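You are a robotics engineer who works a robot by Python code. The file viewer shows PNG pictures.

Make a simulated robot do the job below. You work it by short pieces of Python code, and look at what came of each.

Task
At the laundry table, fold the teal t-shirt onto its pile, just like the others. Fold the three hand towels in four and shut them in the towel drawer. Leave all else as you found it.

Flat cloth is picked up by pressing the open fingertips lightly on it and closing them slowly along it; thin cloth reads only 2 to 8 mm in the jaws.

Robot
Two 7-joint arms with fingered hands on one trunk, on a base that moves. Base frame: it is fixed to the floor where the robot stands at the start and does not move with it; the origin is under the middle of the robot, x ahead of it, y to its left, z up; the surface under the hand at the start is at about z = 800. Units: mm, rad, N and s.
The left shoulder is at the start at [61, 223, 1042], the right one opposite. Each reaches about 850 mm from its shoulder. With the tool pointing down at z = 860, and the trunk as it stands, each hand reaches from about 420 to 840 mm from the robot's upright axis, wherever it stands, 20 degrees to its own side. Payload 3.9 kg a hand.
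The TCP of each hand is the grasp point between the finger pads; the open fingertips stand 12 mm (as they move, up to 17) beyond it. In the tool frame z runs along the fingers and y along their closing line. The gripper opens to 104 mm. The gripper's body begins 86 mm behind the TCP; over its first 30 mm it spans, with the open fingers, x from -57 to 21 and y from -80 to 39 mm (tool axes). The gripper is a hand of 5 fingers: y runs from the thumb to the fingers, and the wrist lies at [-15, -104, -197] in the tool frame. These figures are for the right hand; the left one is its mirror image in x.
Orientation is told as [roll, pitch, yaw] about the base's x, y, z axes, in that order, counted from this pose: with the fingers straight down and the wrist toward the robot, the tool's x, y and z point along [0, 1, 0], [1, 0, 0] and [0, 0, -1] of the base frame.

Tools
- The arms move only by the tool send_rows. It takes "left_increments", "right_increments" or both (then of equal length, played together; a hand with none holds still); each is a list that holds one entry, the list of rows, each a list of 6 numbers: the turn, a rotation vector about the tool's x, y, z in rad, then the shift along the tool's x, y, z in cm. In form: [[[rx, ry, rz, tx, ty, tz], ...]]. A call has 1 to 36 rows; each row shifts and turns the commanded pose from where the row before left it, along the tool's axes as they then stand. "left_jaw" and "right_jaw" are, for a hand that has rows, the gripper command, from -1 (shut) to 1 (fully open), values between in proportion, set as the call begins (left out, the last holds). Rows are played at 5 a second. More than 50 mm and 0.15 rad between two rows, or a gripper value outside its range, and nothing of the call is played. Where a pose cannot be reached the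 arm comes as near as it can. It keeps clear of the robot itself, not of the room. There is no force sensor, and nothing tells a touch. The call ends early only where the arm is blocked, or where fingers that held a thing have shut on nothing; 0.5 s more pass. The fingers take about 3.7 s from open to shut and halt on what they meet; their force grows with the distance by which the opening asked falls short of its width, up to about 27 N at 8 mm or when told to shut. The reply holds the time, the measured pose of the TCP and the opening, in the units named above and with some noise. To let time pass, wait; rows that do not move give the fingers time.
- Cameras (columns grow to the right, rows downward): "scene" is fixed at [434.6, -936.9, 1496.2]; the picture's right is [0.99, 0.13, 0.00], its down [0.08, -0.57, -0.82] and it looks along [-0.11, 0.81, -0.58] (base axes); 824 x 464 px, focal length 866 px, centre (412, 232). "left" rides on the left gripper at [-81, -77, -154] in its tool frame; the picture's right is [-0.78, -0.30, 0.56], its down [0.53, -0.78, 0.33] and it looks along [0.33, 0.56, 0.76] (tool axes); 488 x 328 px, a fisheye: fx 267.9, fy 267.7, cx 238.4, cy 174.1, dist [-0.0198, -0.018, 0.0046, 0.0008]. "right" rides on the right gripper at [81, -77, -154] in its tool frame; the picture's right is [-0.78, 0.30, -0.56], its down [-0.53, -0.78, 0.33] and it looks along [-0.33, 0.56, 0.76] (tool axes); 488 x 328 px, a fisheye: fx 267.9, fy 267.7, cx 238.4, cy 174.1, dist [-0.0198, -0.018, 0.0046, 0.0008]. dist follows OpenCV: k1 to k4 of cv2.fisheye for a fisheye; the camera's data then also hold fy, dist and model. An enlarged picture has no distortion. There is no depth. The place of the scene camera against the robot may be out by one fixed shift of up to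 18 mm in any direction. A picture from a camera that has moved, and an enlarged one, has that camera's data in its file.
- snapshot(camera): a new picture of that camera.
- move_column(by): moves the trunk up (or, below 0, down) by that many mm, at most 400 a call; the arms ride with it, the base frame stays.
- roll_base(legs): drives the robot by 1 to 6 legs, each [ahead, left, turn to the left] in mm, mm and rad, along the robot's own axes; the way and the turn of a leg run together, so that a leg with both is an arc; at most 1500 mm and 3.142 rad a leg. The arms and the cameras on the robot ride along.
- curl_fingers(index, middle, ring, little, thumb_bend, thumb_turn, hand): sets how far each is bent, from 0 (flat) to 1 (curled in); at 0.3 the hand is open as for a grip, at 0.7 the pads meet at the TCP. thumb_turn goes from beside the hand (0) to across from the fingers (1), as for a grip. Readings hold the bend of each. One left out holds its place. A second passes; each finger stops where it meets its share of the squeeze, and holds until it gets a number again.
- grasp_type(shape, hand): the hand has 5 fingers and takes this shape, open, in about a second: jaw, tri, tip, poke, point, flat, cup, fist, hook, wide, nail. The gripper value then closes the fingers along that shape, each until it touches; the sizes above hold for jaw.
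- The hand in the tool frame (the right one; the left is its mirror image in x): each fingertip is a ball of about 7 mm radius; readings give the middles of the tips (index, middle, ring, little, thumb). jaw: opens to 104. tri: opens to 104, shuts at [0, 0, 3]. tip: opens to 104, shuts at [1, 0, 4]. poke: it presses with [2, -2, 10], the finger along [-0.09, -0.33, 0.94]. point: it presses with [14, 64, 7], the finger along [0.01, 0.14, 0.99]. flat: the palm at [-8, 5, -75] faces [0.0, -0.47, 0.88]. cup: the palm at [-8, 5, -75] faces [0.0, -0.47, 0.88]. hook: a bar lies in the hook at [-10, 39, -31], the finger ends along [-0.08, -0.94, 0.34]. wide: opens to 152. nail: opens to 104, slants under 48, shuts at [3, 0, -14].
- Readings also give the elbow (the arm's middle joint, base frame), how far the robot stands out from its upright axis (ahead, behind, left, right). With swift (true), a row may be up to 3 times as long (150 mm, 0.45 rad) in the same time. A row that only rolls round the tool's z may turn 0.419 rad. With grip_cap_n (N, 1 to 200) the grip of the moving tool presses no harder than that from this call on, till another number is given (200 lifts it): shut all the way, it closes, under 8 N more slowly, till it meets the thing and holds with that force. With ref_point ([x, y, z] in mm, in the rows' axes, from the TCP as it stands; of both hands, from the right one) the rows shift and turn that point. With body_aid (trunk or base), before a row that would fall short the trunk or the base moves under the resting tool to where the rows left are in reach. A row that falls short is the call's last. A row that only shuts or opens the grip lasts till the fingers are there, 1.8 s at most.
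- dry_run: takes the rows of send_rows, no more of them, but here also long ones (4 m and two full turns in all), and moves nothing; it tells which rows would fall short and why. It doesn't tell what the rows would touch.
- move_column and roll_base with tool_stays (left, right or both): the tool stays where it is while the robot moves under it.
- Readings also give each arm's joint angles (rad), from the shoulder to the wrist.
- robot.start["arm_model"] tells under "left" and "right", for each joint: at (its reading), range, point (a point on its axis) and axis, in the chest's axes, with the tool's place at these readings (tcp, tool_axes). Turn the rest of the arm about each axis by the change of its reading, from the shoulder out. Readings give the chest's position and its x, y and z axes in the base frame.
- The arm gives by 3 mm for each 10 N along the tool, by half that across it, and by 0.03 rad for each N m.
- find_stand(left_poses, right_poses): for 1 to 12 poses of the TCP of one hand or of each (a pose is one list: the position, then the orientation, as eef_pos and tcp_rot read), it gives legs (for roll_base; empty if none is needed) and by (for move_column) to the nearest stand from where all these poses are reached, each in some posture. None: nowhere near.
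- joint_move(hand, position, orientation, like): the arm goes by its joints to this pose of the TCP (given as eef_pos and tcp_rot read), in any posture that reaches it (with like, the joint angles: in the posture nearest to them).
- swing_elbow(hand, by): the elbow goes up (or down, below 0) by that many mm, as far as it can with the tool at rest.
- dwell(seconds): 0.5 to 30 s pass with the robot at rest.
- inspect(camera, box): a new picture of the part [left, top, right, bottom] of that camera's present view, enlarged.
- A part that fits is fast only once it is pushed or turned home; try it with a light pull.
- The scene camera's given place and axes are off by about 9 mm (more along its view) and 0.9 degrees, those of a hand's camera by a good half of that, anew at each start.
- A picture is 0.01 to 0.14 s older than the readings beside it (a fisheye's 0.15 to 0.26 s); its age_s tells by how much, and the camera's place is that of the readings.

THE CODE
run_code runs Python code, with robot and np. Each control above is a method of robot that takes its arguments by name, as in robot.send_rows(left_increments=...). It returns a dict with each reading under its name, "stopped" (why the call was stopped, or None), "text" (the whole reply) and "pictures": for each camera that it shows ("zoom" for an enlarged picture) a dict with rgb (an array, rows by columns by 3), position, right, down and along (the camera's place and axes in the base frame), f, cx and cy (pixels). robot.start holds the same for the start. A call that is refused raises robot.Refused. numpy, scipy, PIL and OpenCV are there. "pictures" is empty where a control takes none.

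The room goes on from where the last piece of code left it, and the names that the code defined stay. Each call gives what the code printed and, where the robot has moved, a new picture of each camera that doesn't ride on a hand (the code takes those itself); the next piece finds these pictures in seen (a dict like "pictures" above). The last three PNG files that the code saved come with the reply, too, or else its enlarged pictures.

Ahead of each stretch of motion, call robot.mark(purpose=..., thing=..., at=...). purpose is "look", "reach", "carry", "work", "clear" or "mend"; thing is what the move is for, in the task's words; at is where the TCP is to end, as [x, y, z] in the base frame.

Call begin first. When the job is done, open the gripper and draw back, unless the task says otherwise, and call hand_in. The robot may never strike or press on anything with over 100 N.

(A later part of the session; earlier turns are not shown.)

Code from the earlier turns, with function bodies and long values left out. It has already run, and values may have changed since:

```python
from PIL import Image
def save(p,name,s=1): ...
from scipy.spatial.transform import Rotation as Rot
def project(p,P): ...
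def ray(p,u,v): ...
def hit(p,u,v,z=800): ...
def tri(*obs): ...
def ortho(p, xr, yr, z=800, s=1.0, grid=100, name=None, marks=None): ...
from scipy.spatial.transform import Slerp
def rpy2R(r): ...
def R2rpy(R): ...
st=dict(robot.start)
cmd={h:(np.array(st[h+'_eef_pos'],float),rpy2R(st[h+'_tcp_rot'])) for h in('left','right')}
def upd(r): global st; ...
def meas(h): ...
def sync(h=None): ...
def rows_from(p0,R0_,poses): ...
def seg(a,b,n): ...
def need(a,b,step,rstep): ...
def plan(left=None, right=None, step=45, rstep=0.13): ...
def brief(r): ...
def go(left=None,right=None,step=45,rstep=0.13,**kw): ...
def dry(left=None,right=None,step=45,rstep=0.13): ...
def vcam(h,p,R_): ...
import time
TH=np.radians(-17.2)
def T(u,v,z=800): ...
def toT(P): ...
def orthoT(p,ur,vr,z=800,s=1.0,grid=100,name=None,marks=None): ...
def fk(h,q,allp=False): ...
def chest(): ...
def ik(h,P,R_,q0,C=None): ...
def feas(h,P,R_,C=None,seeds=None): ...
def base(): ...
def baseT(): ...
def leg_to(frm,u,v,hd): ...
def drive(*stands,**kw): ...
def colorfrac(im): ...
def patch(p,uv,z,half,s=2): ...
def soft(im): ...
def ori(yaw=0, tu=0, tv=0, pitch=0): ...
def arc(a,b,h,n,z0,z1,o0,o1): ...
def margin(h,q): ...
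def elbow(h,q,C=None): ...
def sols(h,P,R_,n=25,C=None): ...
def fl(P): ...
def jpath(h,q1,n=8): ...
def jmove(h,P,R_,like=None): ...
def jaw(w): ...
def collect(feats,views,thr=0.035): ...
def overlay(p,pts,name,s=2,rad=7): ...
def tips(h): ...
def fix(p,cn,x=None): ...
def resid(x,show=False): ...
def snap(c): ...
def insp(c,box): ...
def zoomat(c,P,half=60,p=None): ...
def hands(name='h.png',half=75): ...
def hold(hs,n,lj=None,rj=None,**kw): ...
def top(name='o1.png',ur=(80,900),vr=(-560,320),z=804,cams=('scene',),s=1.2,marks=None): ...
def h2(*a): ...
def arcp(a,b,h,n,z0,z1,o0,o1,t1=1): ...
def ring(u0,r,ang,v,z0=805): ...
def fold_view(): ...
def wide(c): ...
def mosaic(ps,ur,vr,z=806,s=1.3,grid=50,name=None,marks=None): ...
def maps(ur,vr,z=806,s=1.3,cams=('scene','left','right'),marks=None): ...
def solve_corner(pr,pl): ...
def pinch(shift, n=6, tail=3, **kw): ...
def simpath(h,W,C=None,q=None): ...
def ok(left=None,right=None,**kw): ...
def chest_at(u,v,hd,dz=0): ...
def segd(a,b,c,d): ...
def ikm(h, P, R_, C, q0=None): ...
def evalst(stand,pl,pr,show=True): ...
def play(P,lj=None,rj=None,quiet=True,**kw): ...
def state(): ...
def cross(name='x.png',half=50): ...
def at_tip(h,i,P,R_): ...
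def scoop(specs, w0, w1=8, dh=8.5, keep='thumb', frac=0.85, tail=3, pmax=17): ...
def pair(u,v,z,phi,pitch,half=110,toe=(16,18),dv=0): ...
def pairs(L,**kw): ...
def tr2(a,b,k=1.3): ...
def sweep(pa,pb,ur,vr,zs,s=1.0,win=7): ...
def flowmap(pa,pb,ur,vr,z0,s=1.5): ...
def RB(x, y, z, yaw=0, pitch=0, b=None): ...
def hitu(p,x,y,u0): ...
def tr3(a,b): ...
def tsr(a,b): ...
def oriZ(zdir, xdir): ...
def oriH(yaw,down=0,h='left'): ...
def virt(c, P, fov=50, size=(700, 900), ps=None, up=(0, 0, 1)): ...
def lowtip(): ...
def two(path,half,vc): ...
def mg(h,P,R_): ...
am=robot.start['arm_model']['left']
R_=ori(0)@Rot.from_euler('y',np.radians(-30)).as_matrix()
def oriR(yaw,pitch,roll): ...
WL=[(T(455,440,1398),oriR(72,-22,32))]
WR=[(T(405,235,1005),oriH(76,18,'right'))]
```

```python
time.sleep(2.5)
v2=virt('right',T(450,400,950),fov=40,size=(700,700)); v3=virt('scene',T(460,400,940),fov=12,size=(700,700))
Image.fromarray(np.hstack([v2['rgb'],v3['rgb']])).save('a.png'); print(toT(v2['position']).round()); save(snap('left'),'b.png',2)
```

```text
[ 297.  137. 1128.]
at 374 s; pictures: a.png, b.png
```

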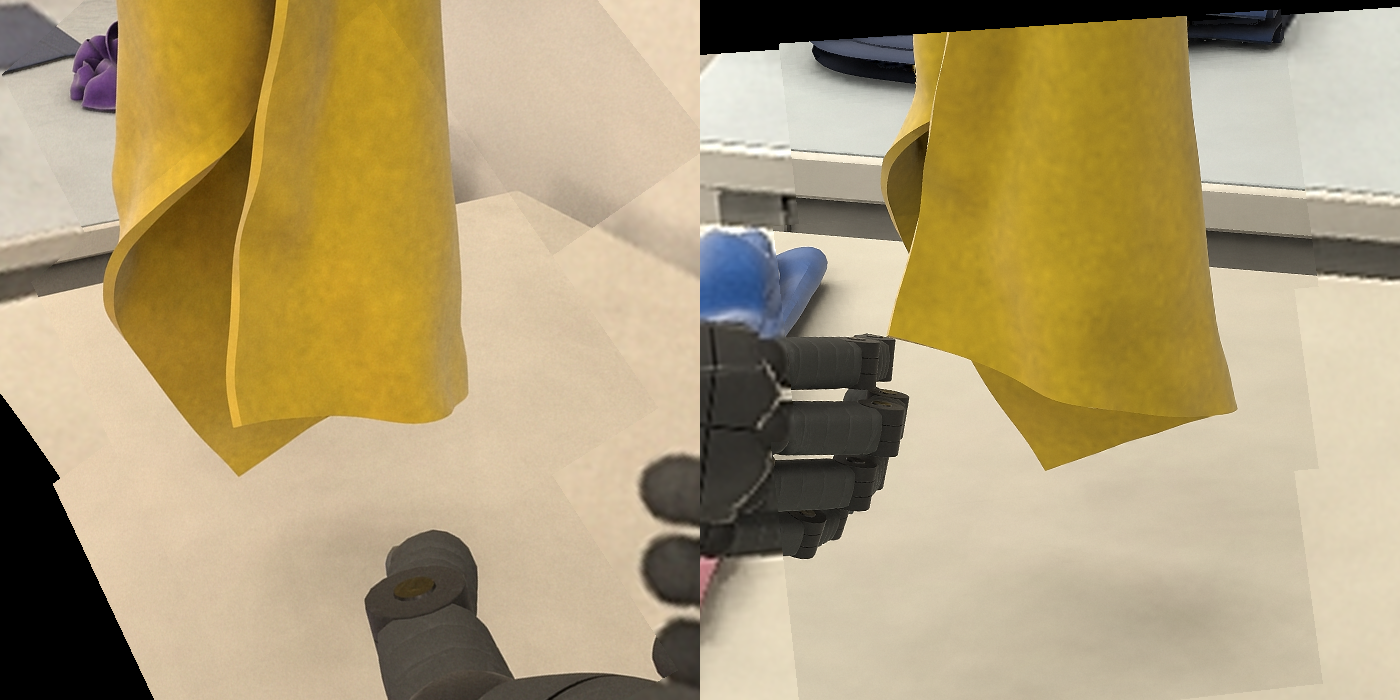

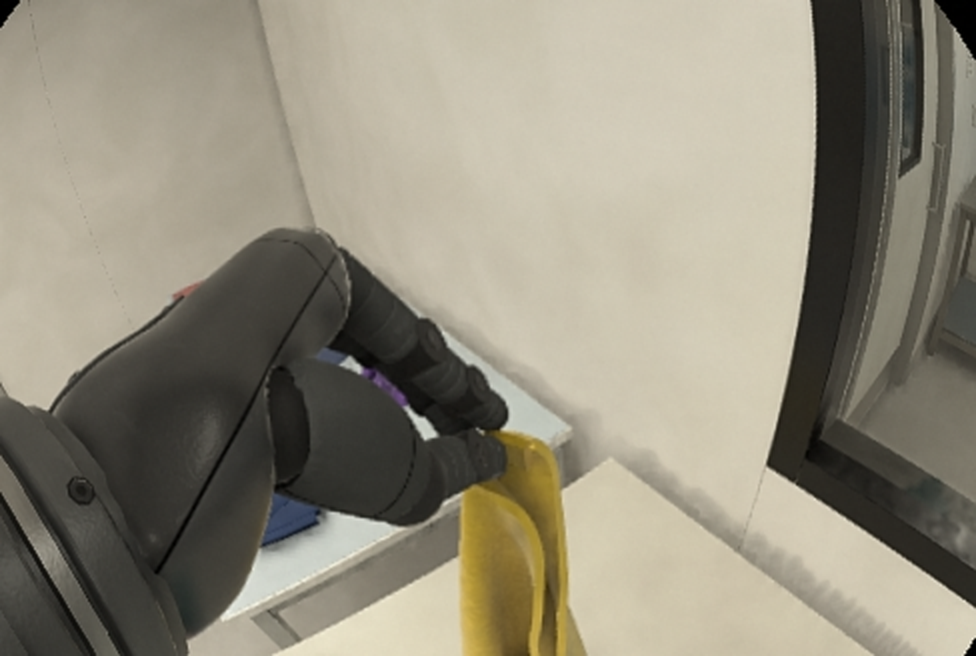

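```python
X,e=tri((v2,238,426),(v3,189,338)); print('D',toT(X).round(),e)
hs=np.array([(189,338),(230,347),(272,360),(315,380),(350,400),(390,408),(470,416)],float); tt=np.linspace(0,6,300); hx=np.interp(tt,range(7),hs[:,0]); hy=np.interp(tt,range(7),hs[:,1])
for q in[(275,420),(320,416),(360,419),(400,423)]:
    best=min([tri((v2,*q),(v3,x,y)) for x,y in zip(hx,hy)],key=lambda t:t[1][0]); print(q,toT(best[0]).round(),best[1])
hs=np.array([(189,338),(200,290),(212,250),(222,200),(230,130)],float); tt=np.linspace(0,4,200); hx=np.interp(tt,range(5),hs[:,0]); hy=np.interp(tt,range(5),hs[:,1])
for q in[(233,375),(236,320),(241,250)]:
    best=min([tri((v2,*q),(v3,x,y)) for x,y in zip(hx,hy)],key=lambda t:t[1][0]); print('edge',q,toT(best[0]).round(),best[1])
X,e=tri((v2,239,476),(v3,346,470)); print('C',toT(X).round(),e)
X,e=tri((v2,105,290),(v3,182,185)); print('inner fold',toT(X).round(),e)
```

```text
D [398. 384. 946.] [1.3, 1.3]
(275, 420) [403. 366. 955.] [0.1, 0.1]
(320, 416) [413. 356. 959.] [0.0, 0.0]
(360, 419) [416. 335. 970.] [0.0, 0.0]
(400, 423) [417. 316. 980.] [0.0, 0.0]
edge (233, 375) [400. 392. 959.] [0.0, 0.0]
edge (236, 320) [404. 396. 977.] [0.0, 0.0]
edge (241, 250) [ 409.  399. 1000.] [0.1, 0.1]
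C [440. 490. 837.] [1.7, 1.7]
inner fold [378. 454. 976.] [6.0, 6.0]
at 374 s; pictures: none, as the robot has not moved
```

```python
D=np.array([398,384,946.])
for az in(10,25,40,55):
    for dz in(-10,-17):
        P=T(*(D+[36*np.cos(np.radians(az)),36*np.sin(np.radians(az)),dz])); print(az,dz,project(v2,P).round(),(project(v3,P)+[700,0]).round())
G=np.array([417,402,962.])
for yr in(50,58,66):
    e2,m2,q2,el2=mg('right',T(*G),oriH(yr,20,'right')); print(yr,'e%.0f m%.2f'%(e2,m2),el2.round())
```

```text
10 -10 [324. 407.] [979. 364.]
10 -17 [324. 423.] [979. 380.]
25 -10 [305. 398.] [977. 354.]
25 -17 [306. 414.] [977. 370.]
40 -10 [283. 391.] [969. 345.]
40 -17 [284. 407.] [969. 360.]
55 -10 [258. 388.] [956. 337.]
55 -17 [259. 404.] [956. 352.]
50 e0 m0.28 [228.  25. 964.]
58 e0 m0.29 [231.  -5. 977.]
66 e0 m0.30 [232. -31. 991.]
at 374 s; pictures: none, as the robot has not moved
```

```python
Rh=oriH(52,20,'right'); zt=Rot.from_euler('z',-TH).as_matrix()@Rh[:,2]
WR=[(T(*(G-70*zt)),oriH(56,20,'right')),(T(*(G-35*zt)),Rh),(T(*(G+3*zt)),Rh)]
if ok(None,WR,step=[30,18,13]):
    go(None,WR,step=[30,18,13]); time.sleep(0.3); v1=virt('right',T(*G),fov=40,size=(700,700))
    hold(['right'],8,rj=-1); state(); time.sleep(0.3); v2=virt('right',T(*G),fov=40,size=(700,700))
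    Image.fromarray(np.hstack([v1['rgb'],v2['rgb']])).save('a.png'); save(zoomat('scene',T(*G),45),'b.png',1.3)
```

```text
left [452.0, 440.7, 1399.6] cmd [455.0, 440.0, 1398.0] w 0.0 gap i/m 16.3 19.0 elbow [115.0, 461.0, 1300.0] q [2.65, 0.09, -1.62, 0.61, 0.94, -1.79, 1.44]
right [417.3, 403.9, 961.7] cmd [418.7, 404.2, 961.0] w 0.0 gap i/m 14.1 16.2 elbow [226.0, 21.0, 957.0] q [1.47, 0.01, -1.39, 1.74, 0.05, -1.51, 2.68]
at 381 s; pictures: scene, a.png, b.png
```

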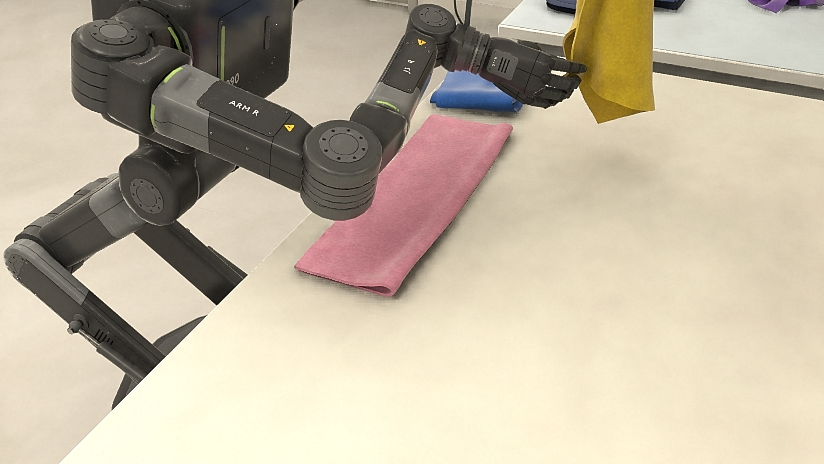

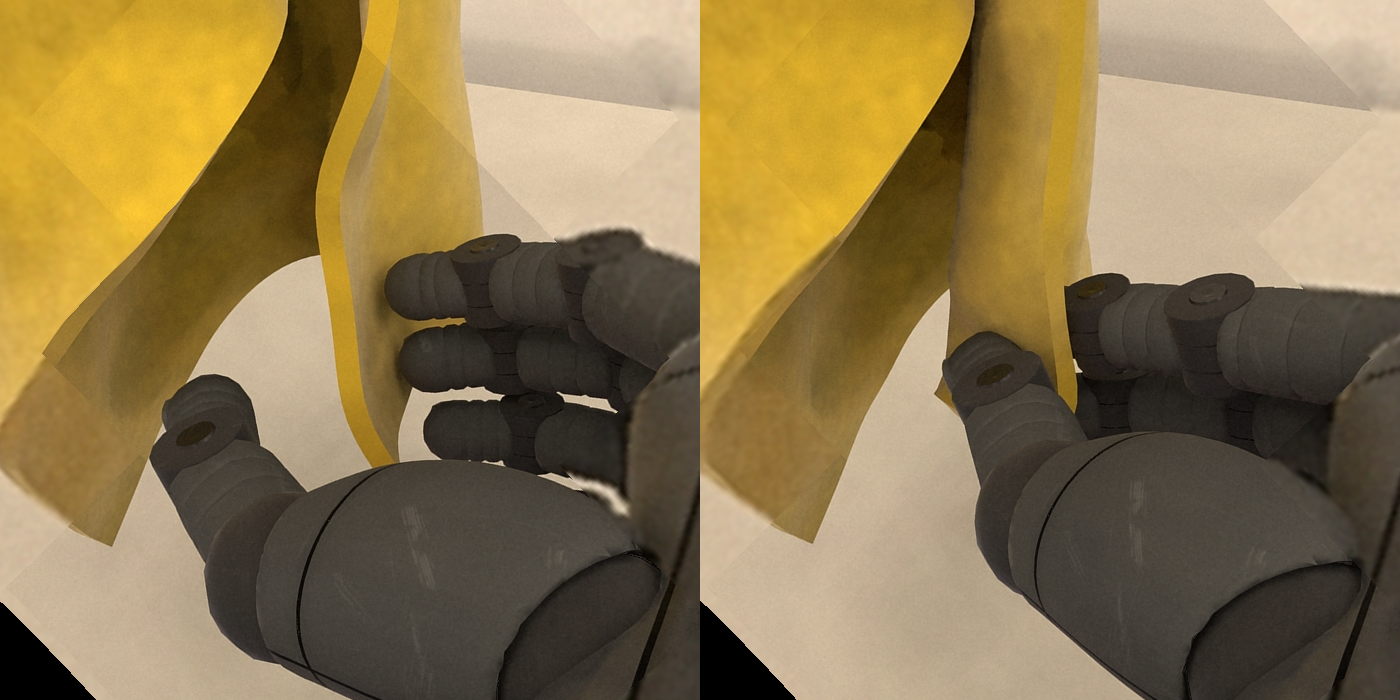

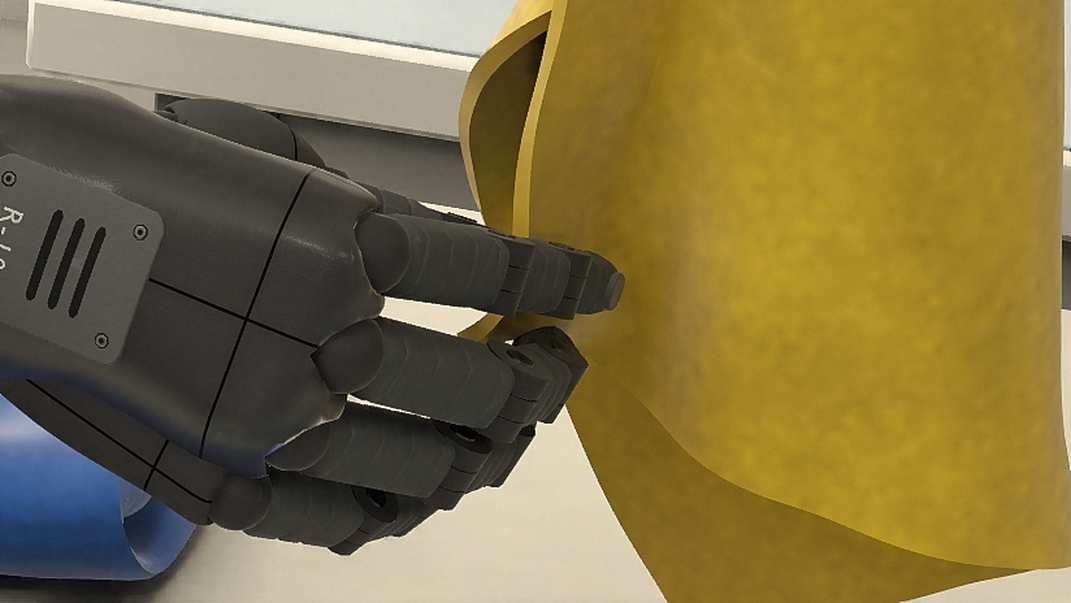

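```python
RLf=oriR(0,-8,35); RRf=ori(0,tu=8)
sl=Slerp([0,1],Rot.from_matrix([cmd['left'][1],RLf])); sr=Slerp([0,1],Rot.from_matrix([cmd['right'][1],RRf]))
WL=[(T(452,440,1392),sl(.15).as_matrix()),(T(440,442,1352),sl(.42).as_matrix()),(T(420,444,1268),sl(.75).as_matrix()),(T(400,445,1175),RLf)]
WR=[(T(414,310,995),sr(.15).as_matrix()),(T(408,180,1045),sr(.45).as_matrix()),(T(402,72,1110),sr(.8).as_matrix()),(T(400,17,1175),RRf)]
if ok(WL,WR,step=28):
    robot.mark(purpose='work',thing='yellow hand towel',at=fl(WR[-1][0]))
    go(WL,WR,step=28)
state(); time.sleep(1.5)
save(snap('left'),'a.png',2); save(snap('right'),'b.png',2)
```

```text
left [398.0, 444.8, 1175.9] cmd [400.0, 445.0, 1175.0] w 0.0 gap i/m 16.7 16.5 elbow [89.0, 716.0, 1119.0] q [2.11, 0.99, -1.18, 1.61, 1.7, -1.28, 0.9]
right [397.7, 17.2, 1176.6] cmd [400.0, 17.0, 1175.0] w 0.0 gap i/m 13.9 15.0 elbow [142.0, -193.0, 1161.0] q [2.18, 0.7, -1.13, 1.57, 1.3, -1.77, 0.78]
at 388 s; pictures: scene, a.png, b.png
```

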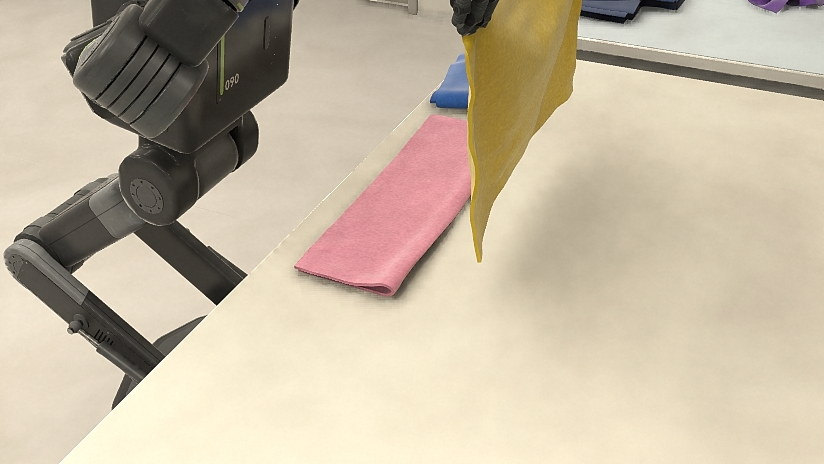

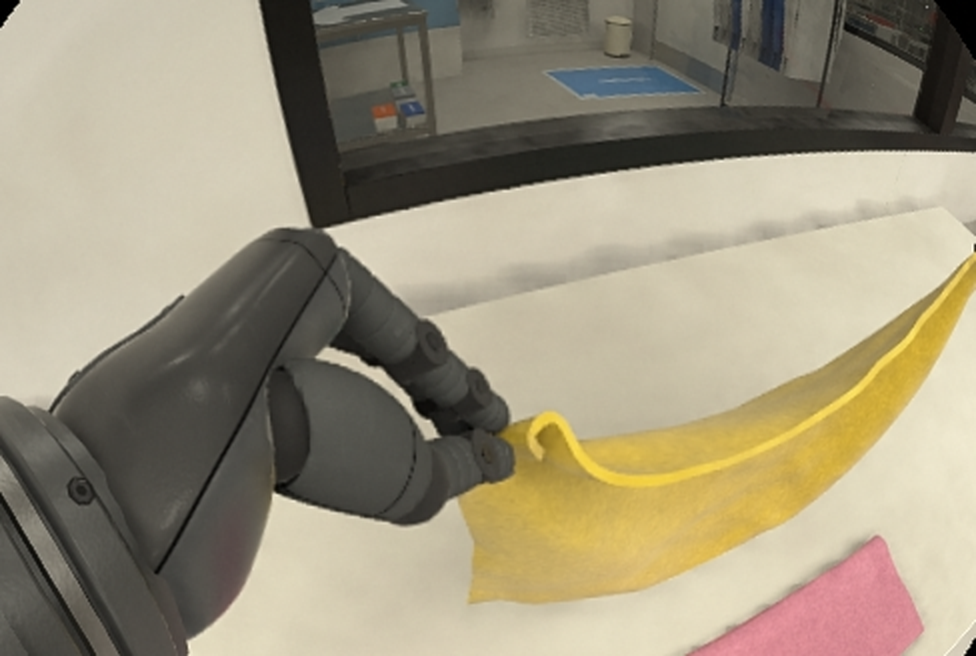

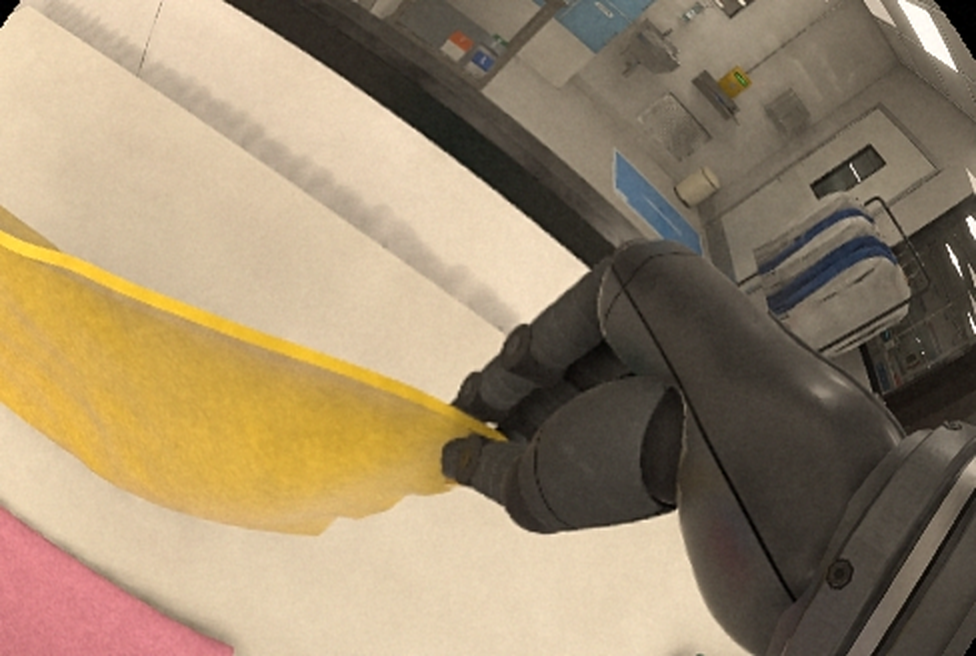

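```python
time.sleep(2)
ps=insp('scene',[380,40,700,280]); a=zoomat('left',T(410,455,895),35); b=zoomat('right',T(400,0,895),35)
save(ps,'a.png',1.3); Image.fromarray(np.hstack([a['rgb'],b['rgb']])).save('b.png'); print(ps['rgb'].shape)
```

```text
(464, 824, 3)
at 390 s; pictures: a.png, b.png
```

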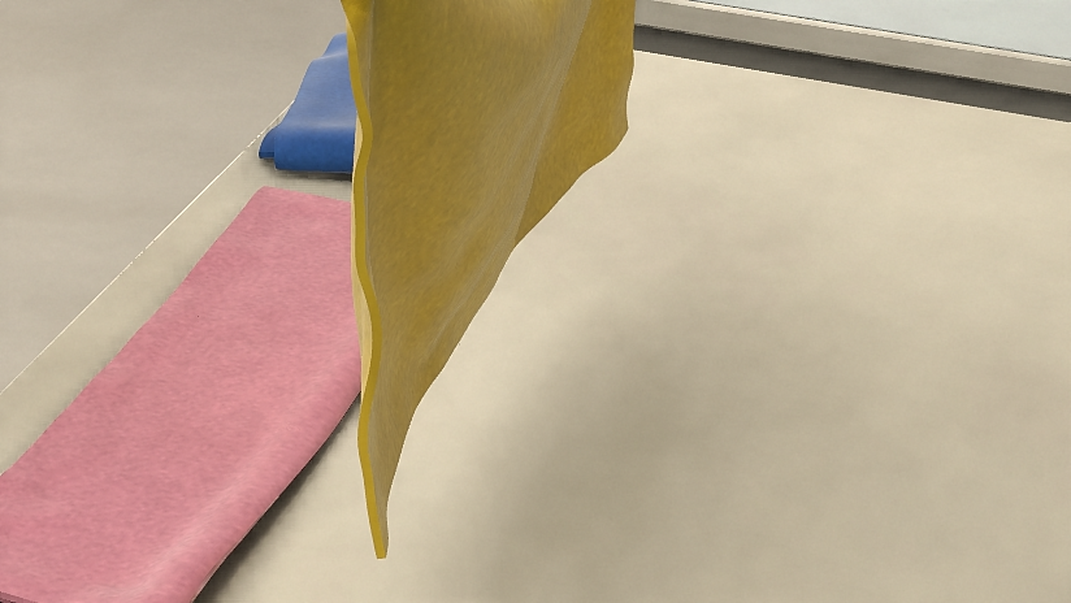

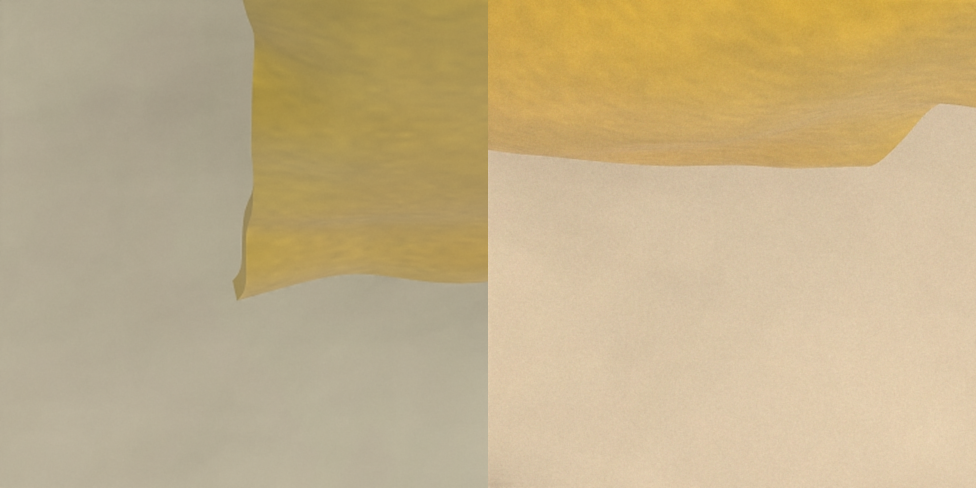

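```python
X,e=tri((ps,627/1.3,131/1.3),(a,234,282)); print('left low',toT(X).round(),e)
for v in(-5,5,15):
    o=toT(ps['position']); d=toT(ps['position']+ray(ps,381/1.3,558/1.3))-o; print('right low',(o+d*(v-o[1])/d[1]).round())
def oL(t,roll=35): return ori(0,tu=t)@Rot.from_euler('y',np.radians(-roll)).as_matrix()
path=[(345,1125,4),(335,1102,0),(375,1085,-4),(415,1062,-8),(462,1025,-8),(502,980,-8),(536,942,-6)]
rest=[(512,926,10),(475,910,28),(438,886,44),(398,850,55)]
WL=[(T(u,449,z),oL(t)) for u,z,t in path+rest]; WR=[(T(u,12,z),ori(0,tu=t)) for u,z,t in path+rest]
print(ok(WL,WR,step=18))
for k in(6,10): evalst(tuple(baseT().round()),WL[k],WR[k])
R_=WL[-1][1]; print('wrist',toT(WL[-1][0]+R_@[15,-104,-197]).round(),'cam',toT(WL[-1][0]+R_@[-81,-77,-154]).round(),'little',toT(WL[-1][0]+R_@[43,10,-12]).round())
```

```text
left low [410. 459. 902.] [0.4, 0.4]
right low [422.  -5. 893.]
right low [418.   5. 885.]
right low [415.  15. 877.]
True
(np.float64(-151.0), np.float64(228.0), np.float64(0.0)) l e0 m1.01(j6) q4 1.11 elb[161, 661, 1059] r e0 m0.58(j6) q4 1.13 elb[200, -144, 1059] gap 378
(np.float64(-151.0), np.float64(228.0), np.float64(0.0)) l e0 m0.37(j3) q4 1.98 elb[39, 753, 1026] r e0 m0.29(j4) q4 2.23 elb[76, -270, 980] gap 378
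wrist [213. 574. 852.] cam [212. 471. 886.] little [416. 491. 850.]
at 390 s; pictures: scene
```

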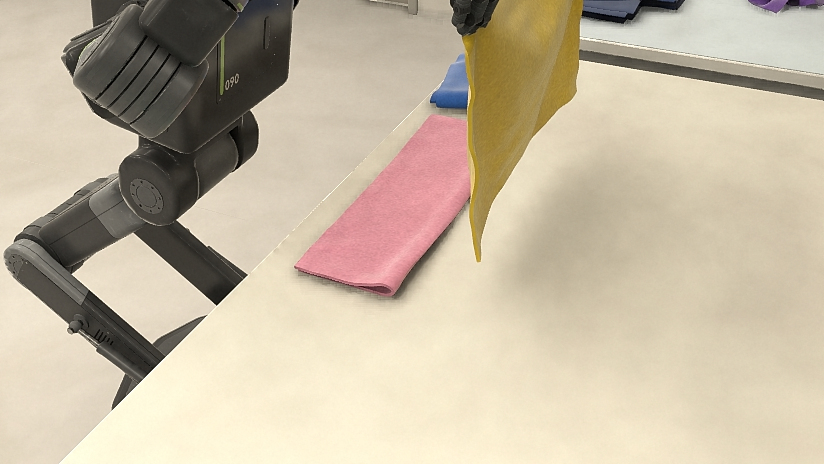

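```python
path=[(345,1125,4),(335,1098,0),(375,1080,-4),(415,1060,-8),(462,1025,-8),(502,982,-8),(536,944,-6)]
WL=[(T(u,449,z-11),oL(t,30)) for u,z,t in path]; WR=[(T(u,12,z),ori(0,tu=t)) for u,z,t in path]
stp=[22,12,14,16,18,18,18]
if ok(WL,WR,step=stp):
    robot.mark(purpose='carry',thing='yellow hand towel',at=fl(WR[-1][0]))
    go(WL,WR,step=stp)
state(); time.sleep(0.4)
save(zoomat('scene',T(450,230,850),130),'a.png',1.6)
mosaic(wide('left')[::-1],(280,600),(200,540),z=805,s=2,name='b.png'); mosaic(wide('right')[::-1],(280,600),(-60,280),z=805,s=2,name='c.png');
```

```text
left [534.0, 448.5, 934.6] cmd [536.0, 449.0, 933.0] w 0.0 gap i/m 15.1 16.5 elbow [164.0, 659.0, 1048.0] q [1.75, 0.74, -1.34, 1.16, 1.66, -1.08, 0.58]
right [534.8, 11.0, 946.2] cmd [536.0, 12.0, 944.0] w 0.0 gap i/m 14.8 15.0 elbow [197.0, -149.0, 1066.0] q [1.81, 0.55, -1.29, 1.15, 1.19, -1.42, 0.57]
at 396 s; pictures: scene, a.png, b.png, c.png
```

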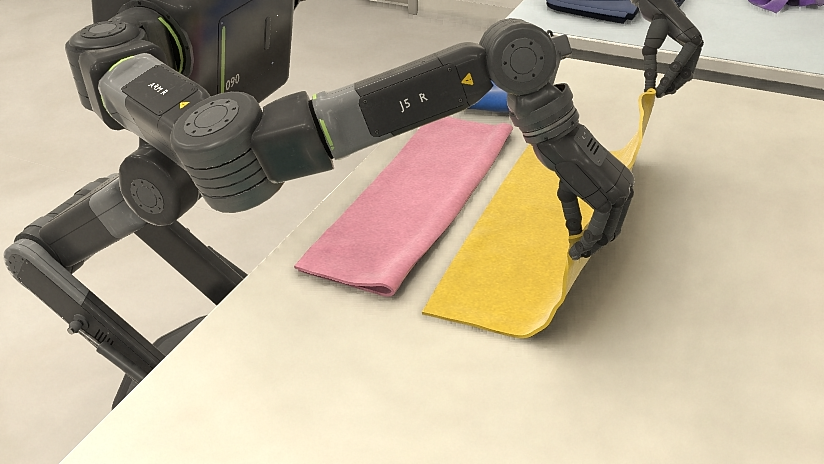

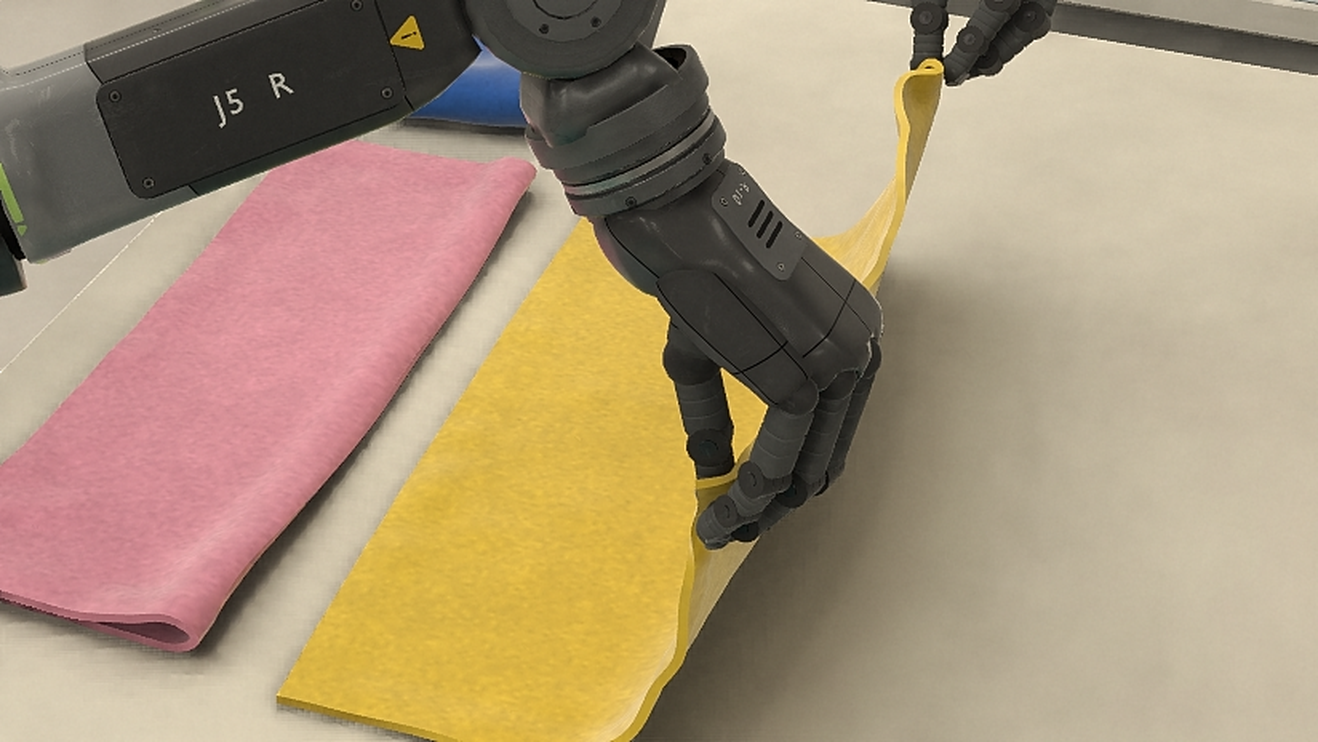

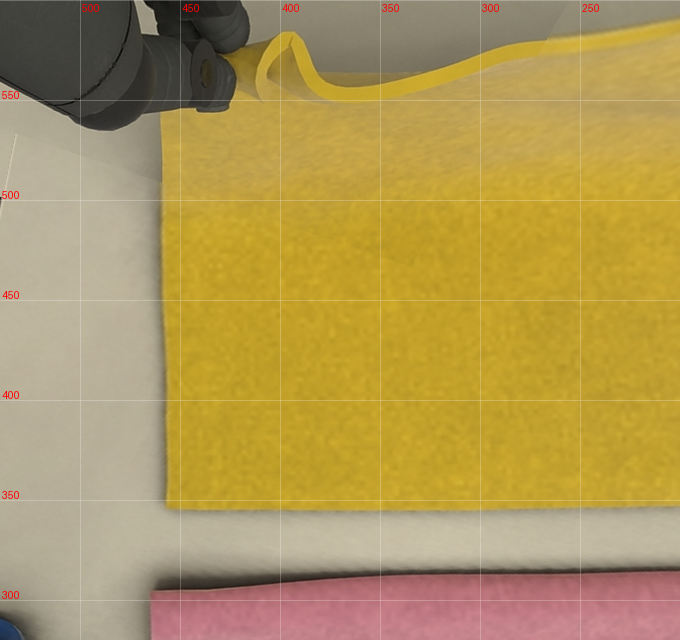

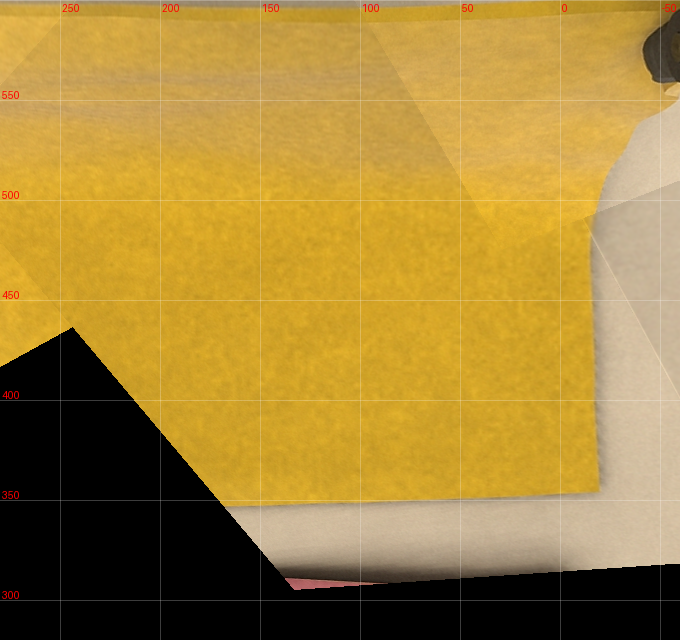

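```python
robot.mark(purpose='work',thing='yellow hand towel',at=fl(T(381,9,850)))
WL=[(T(498,447,916),oL(8,28)),(T(462,446,902),oL(20,27)),(T(425,445,880),oL(31,26)),(T(388,444,846),oL(38,25))]
WR=[(T(502,11,928),ori(0,tu=10)),(T(463,10,912),ori(0,tu=25)),(T(424,9,887),ori(0,tu=39)),(T(384,8,849),ori(0,tu=48))]
if ok(WL,WR,step=16): go(WL,WR,step=16)
state(); time.sleep(0.3)
save(zoomat('scene',T(430,230,820),125),'a.png',1.6); hands('b.png',70)
orthoT(zoomat('scene',T(440,230,820),140),(280,580),(-60,540),z=810,s=2,grid=50,name='c.png');
```

```text
left [386.3, 443.6, 847.3] cmd [388.0, 444.0, 846.0] w 0.0 gap i/m 16.6 18.1 elbow [-6.0, 760.0, 967.0] q [0.93, 1.28, -1.1, 2.2, -0.2, -0.54, 1.84]
right [384.0, 7.3, 850.6] cmd [384.0, 8.0, 849.0] w 0.0 gap i/m 14.8 15.0 elbow [44.0, -281.0, 955.0] q [1.16, 1.12, -1.46, 2.31, -0.44, -1.2, 1.68]
at 400 s; pictures: scene, a.png, b.png, c.png
```

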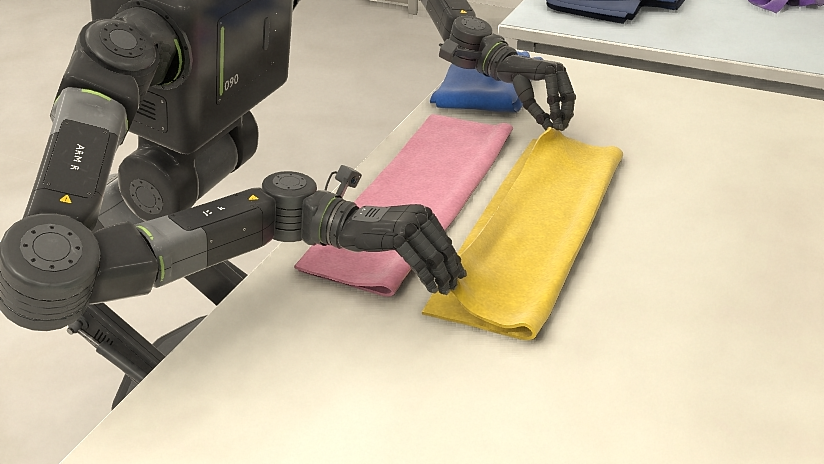

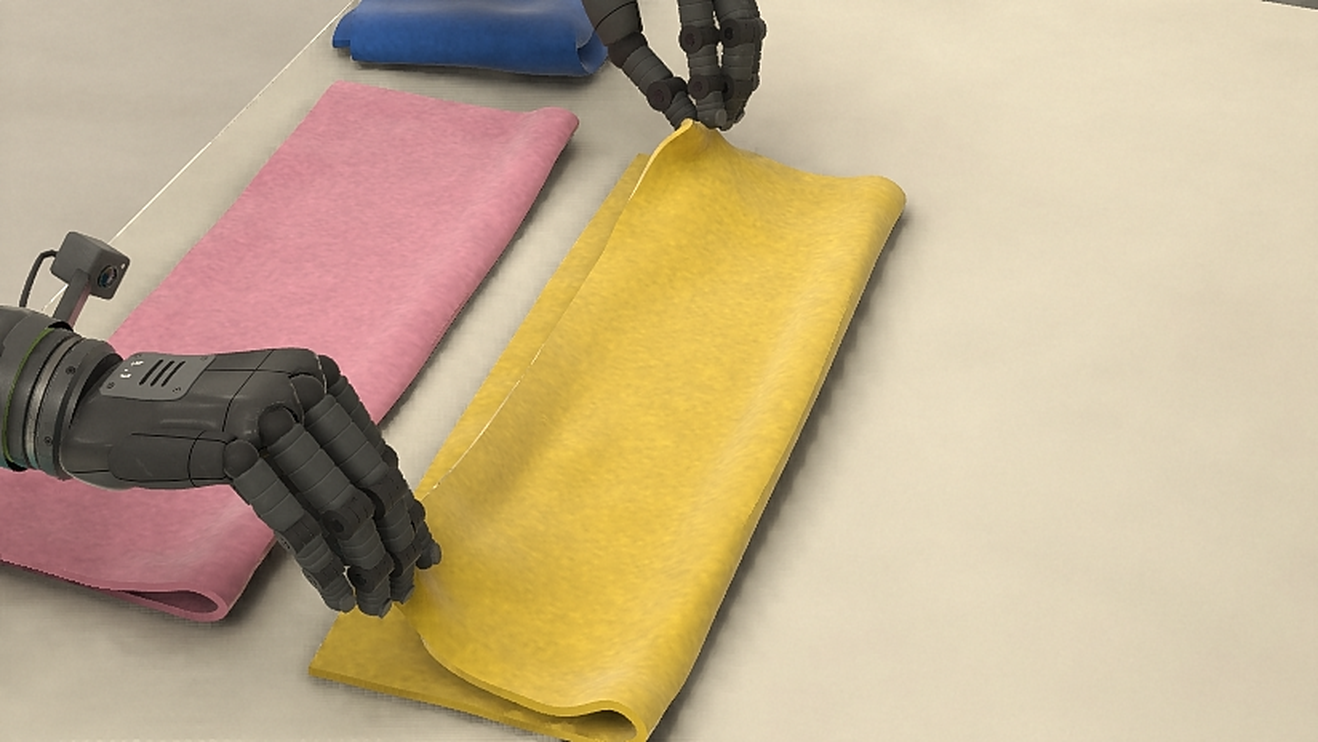

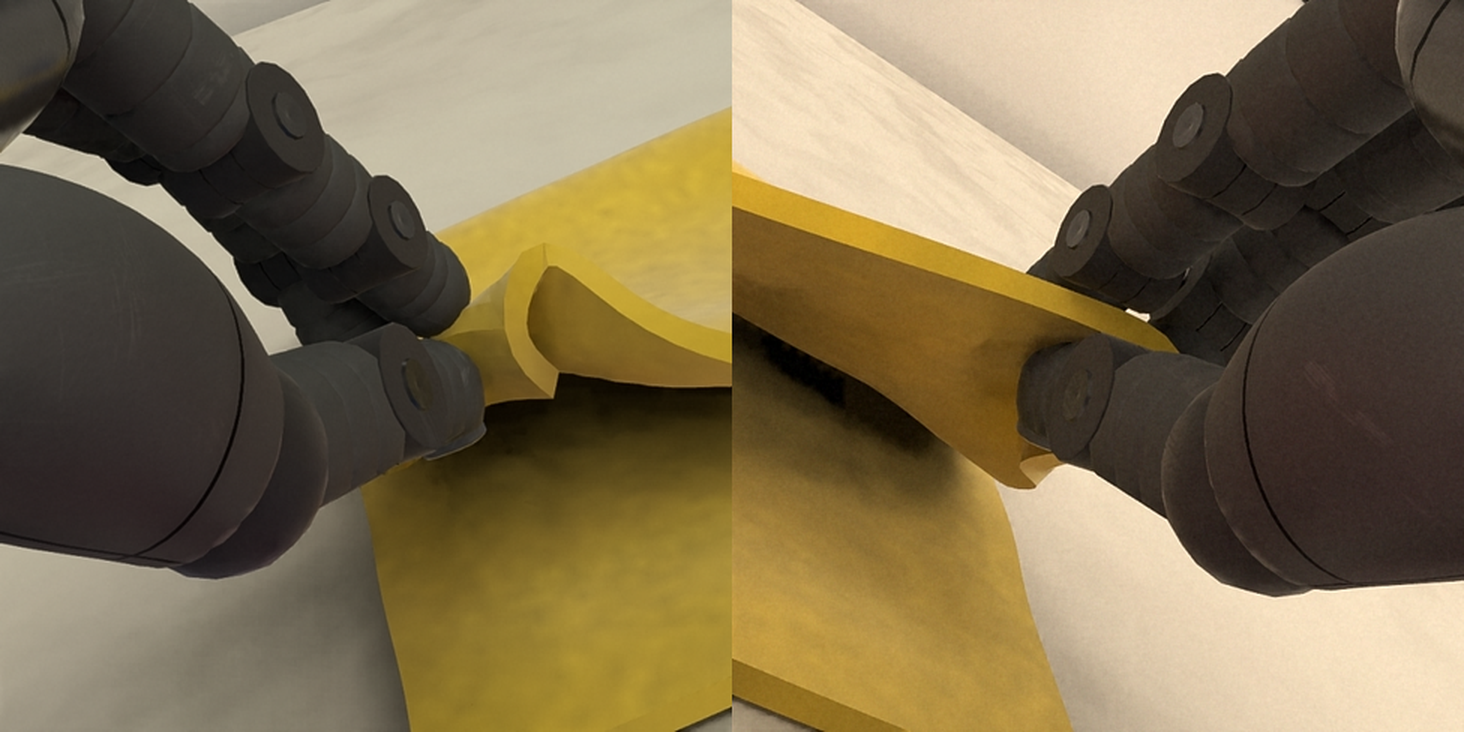

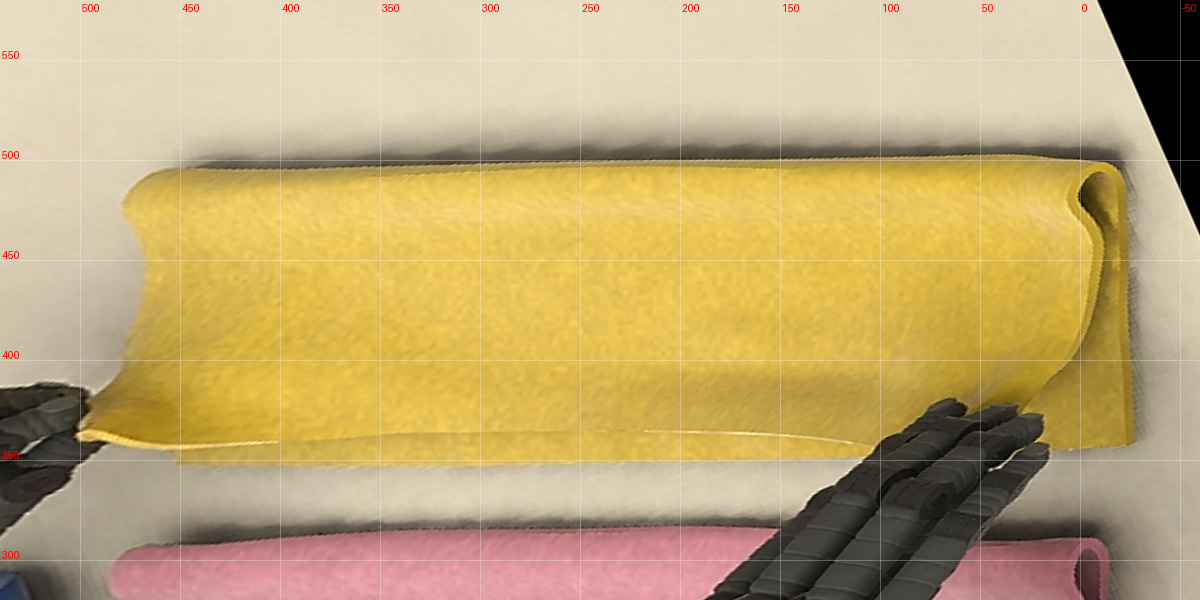

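```python
go([(T(378,446,843),oL(38,25))],[(T(377,3,846),ori(0,tu=48))],step=6)
WL=[(T(377,447,843),oL(38,25)),(T(350,458,858),oL(35,22)),(T(350,465,900),oL(20,12)),(T(380,470,965),ori(0,tu=5))]
WR=[(T(376,3,846),ori(0,tu=48)),(T(348,0,856),ori(0,tu=43)),(T(350,0,895),ori(0,tu=24)),(T(380,10,965),ori(0,tu=5))]
stp=[0.36,11,25,40]
if ok(WL,WR,step=stp):
    robot.mark(purpose='clear',thing='yellow hand towel',at=fl(WR[-1][0]))
    go(WL,WR,step=stp,lj=jaw(26),rj=jaw(26))
state(); time.sleep(0.3)
save(zoomat('scene',T(430,230,820),125),'a.png',1.6)
mosaic(wide('left')[::-1],(280,560),(200,540),z=810,s=2,name='b.png'); mosaic(wide('right')[::-1],(280,560),(-60,280),z=810,s=2,name='c.png');
```

```text
left [379.6, 469.7, 965.3] cmd [380.0, 470.0, 965.0] w 27.0 gap i/m 41.2 43.0 elbow [101.0, 719.0, 1038.0] q [1.68, 1.01, -1.1, 2.04, 1.11, -1.54, 0.94]
right [378.6, 9.7, 965.2] cmd [380.0, 10.0, 965.0] w 27.7 gap i/m 41.9 43.3 elbow [113.0, -252.0, 1052.0] q [1.76, 0.96, -1.21, 2.05, 1.1, -1.54, 1.02]
at 405 s; pictures: scene, a.png, b.png, c.png
```

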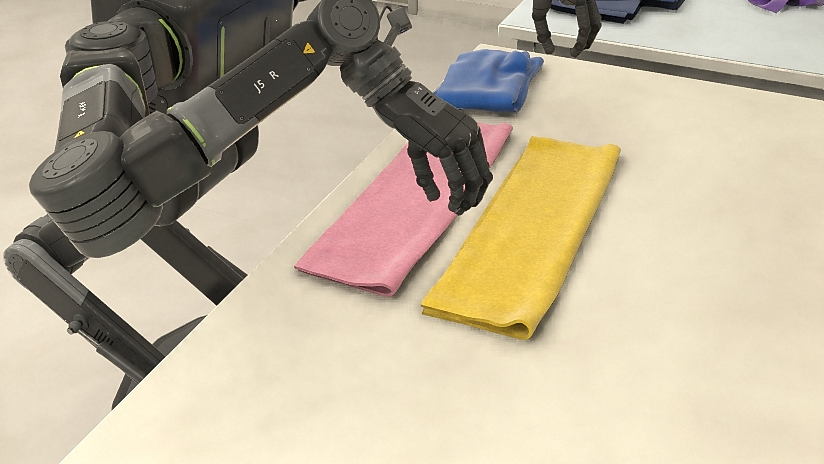

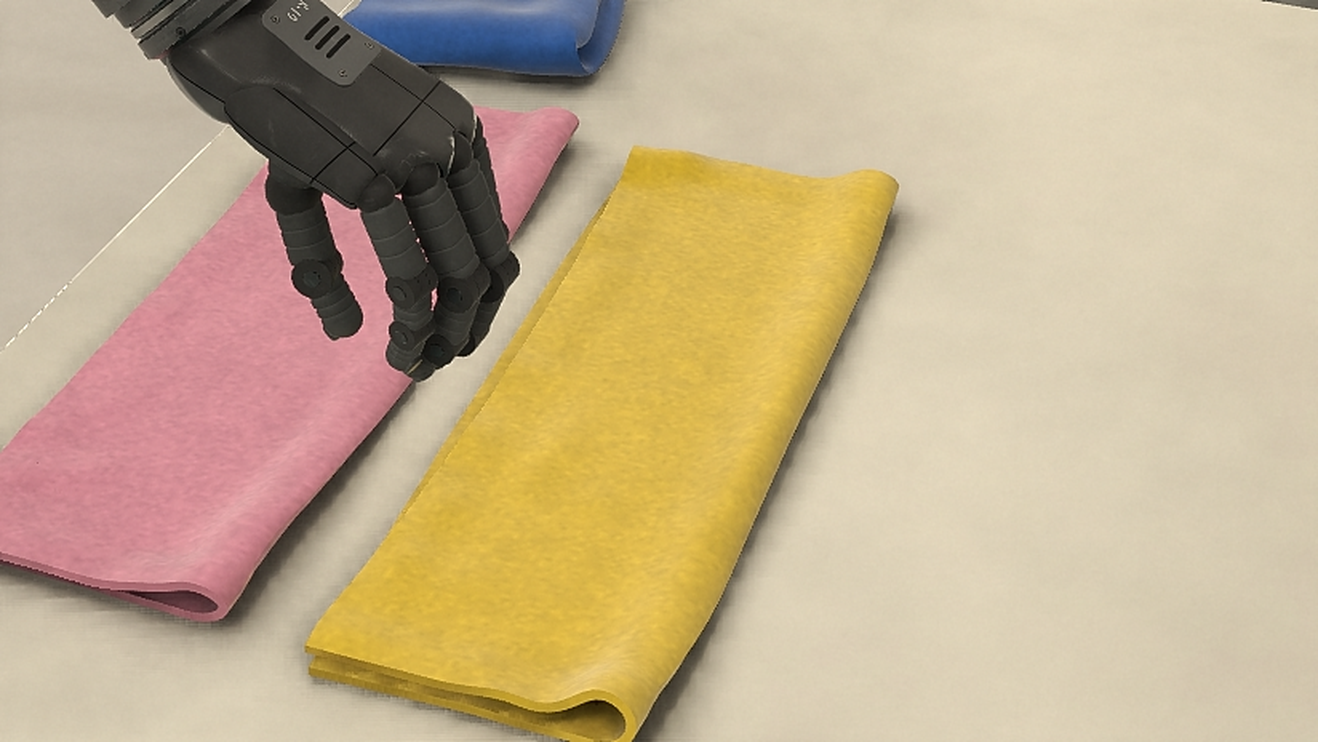

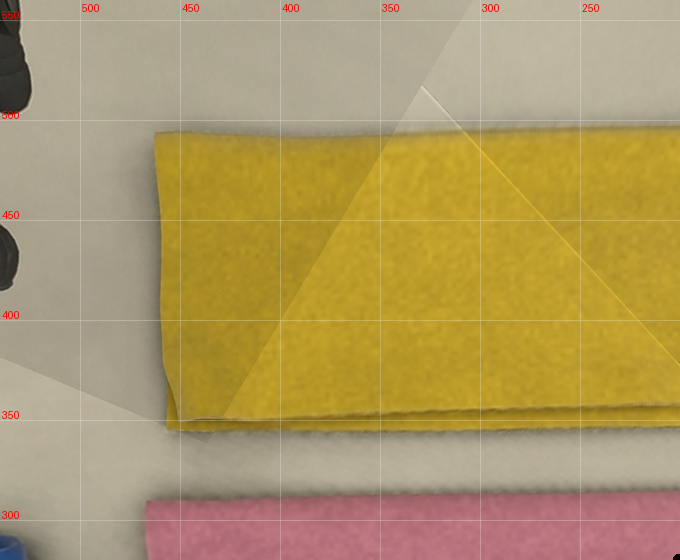

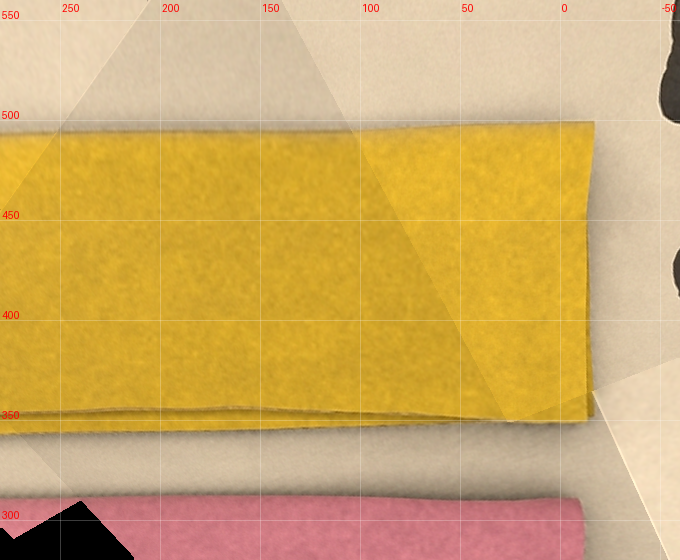

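```python
Rg=ori(90,pitch=-1.5)
WR=[(T(410,150,900),ori(55,pitch=-2)),(T(421,221,845),Rg),(T(421,221,826),Rg),(T(421,221,815.5),Rg)]
WL=[(T(370,500,965),ori(-8,tu=5)),(T(365,520,960),ori(-15,tu=5)),(T(365,520,960),ori(-15,tu=5)),(T(365,520,960),ori(-15,tu=5))]
stp=[45,35,12,5]
if ok(None,WR,step=stp):
    robot.mark(purpose='reach',thing='yellow hand towel',at=fl(WR[-1][0]))
    go(None,WR,step=stp,rj=jaw(64)); state(); print([toT(t).round(1).tolist() for t in tips('right')])
    robot.mark(purpose='work',thing='yellow hand towel',at=fl(T(421,221,1080)))
    hold(['right'],14,rj=-1); state(); time.sleep(0.3)
    save(zoomat('right',meas('right')[0],75),'a.png',1.5); save(zoomat('scene',T(421,221,830),110),'b.png',1.5); save(zoomat('left',T(421,221,820),55),'c.png',1.5)
```

```text
left [379.3, 470.7, 965.2] cmd [380.0, 470.0, 965.0] w 27.0 gap i/m 41.2 43.0 elbow [101.0, 720.0, 1039.0] q [1.68, 1.01, -1.1, 2.04, 1.11, -1.54, 0.94]
right [420.7, 221.1, 817.4] cmd [421.0, 221.0, 815.5] w 61.9 gap i/m 79.2 79.9 elbow [214.0, -95.0, 970.0] q [1.49, 0.37, -1.22, 1.25, 1.72, -1.24, -0.8]
[[414.3, 260.2, 814.8], [431.7, 260.3, 814.9], [447.6, 260.3, 818.8], [463.6, 262.0, 830.3], [420.6, 181.2, 813.7]]
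left [379.4, 470.6, 965.1] cmd [380.0, 470.0, 965.0] w 27.0 gap i/m 41.2 43.0 elbow [101.0, 719.0, 1038.0] q [1.68, 1.01, -1.1, 2.04, 1.11, -1.54, 0.94]
right [421.2, 221.8, 817.9] cmd [421.0, 221.0, 815.5] w 0.0 gap i/m 20.3 20.0 elbow [213.0, -94.0, 970.0] q [1.49, 0.36, -1.22, 1.25, 1.72, -1.24, -0.8]
at 415 s; pictures: scene, a.png, b.png, c.png
```

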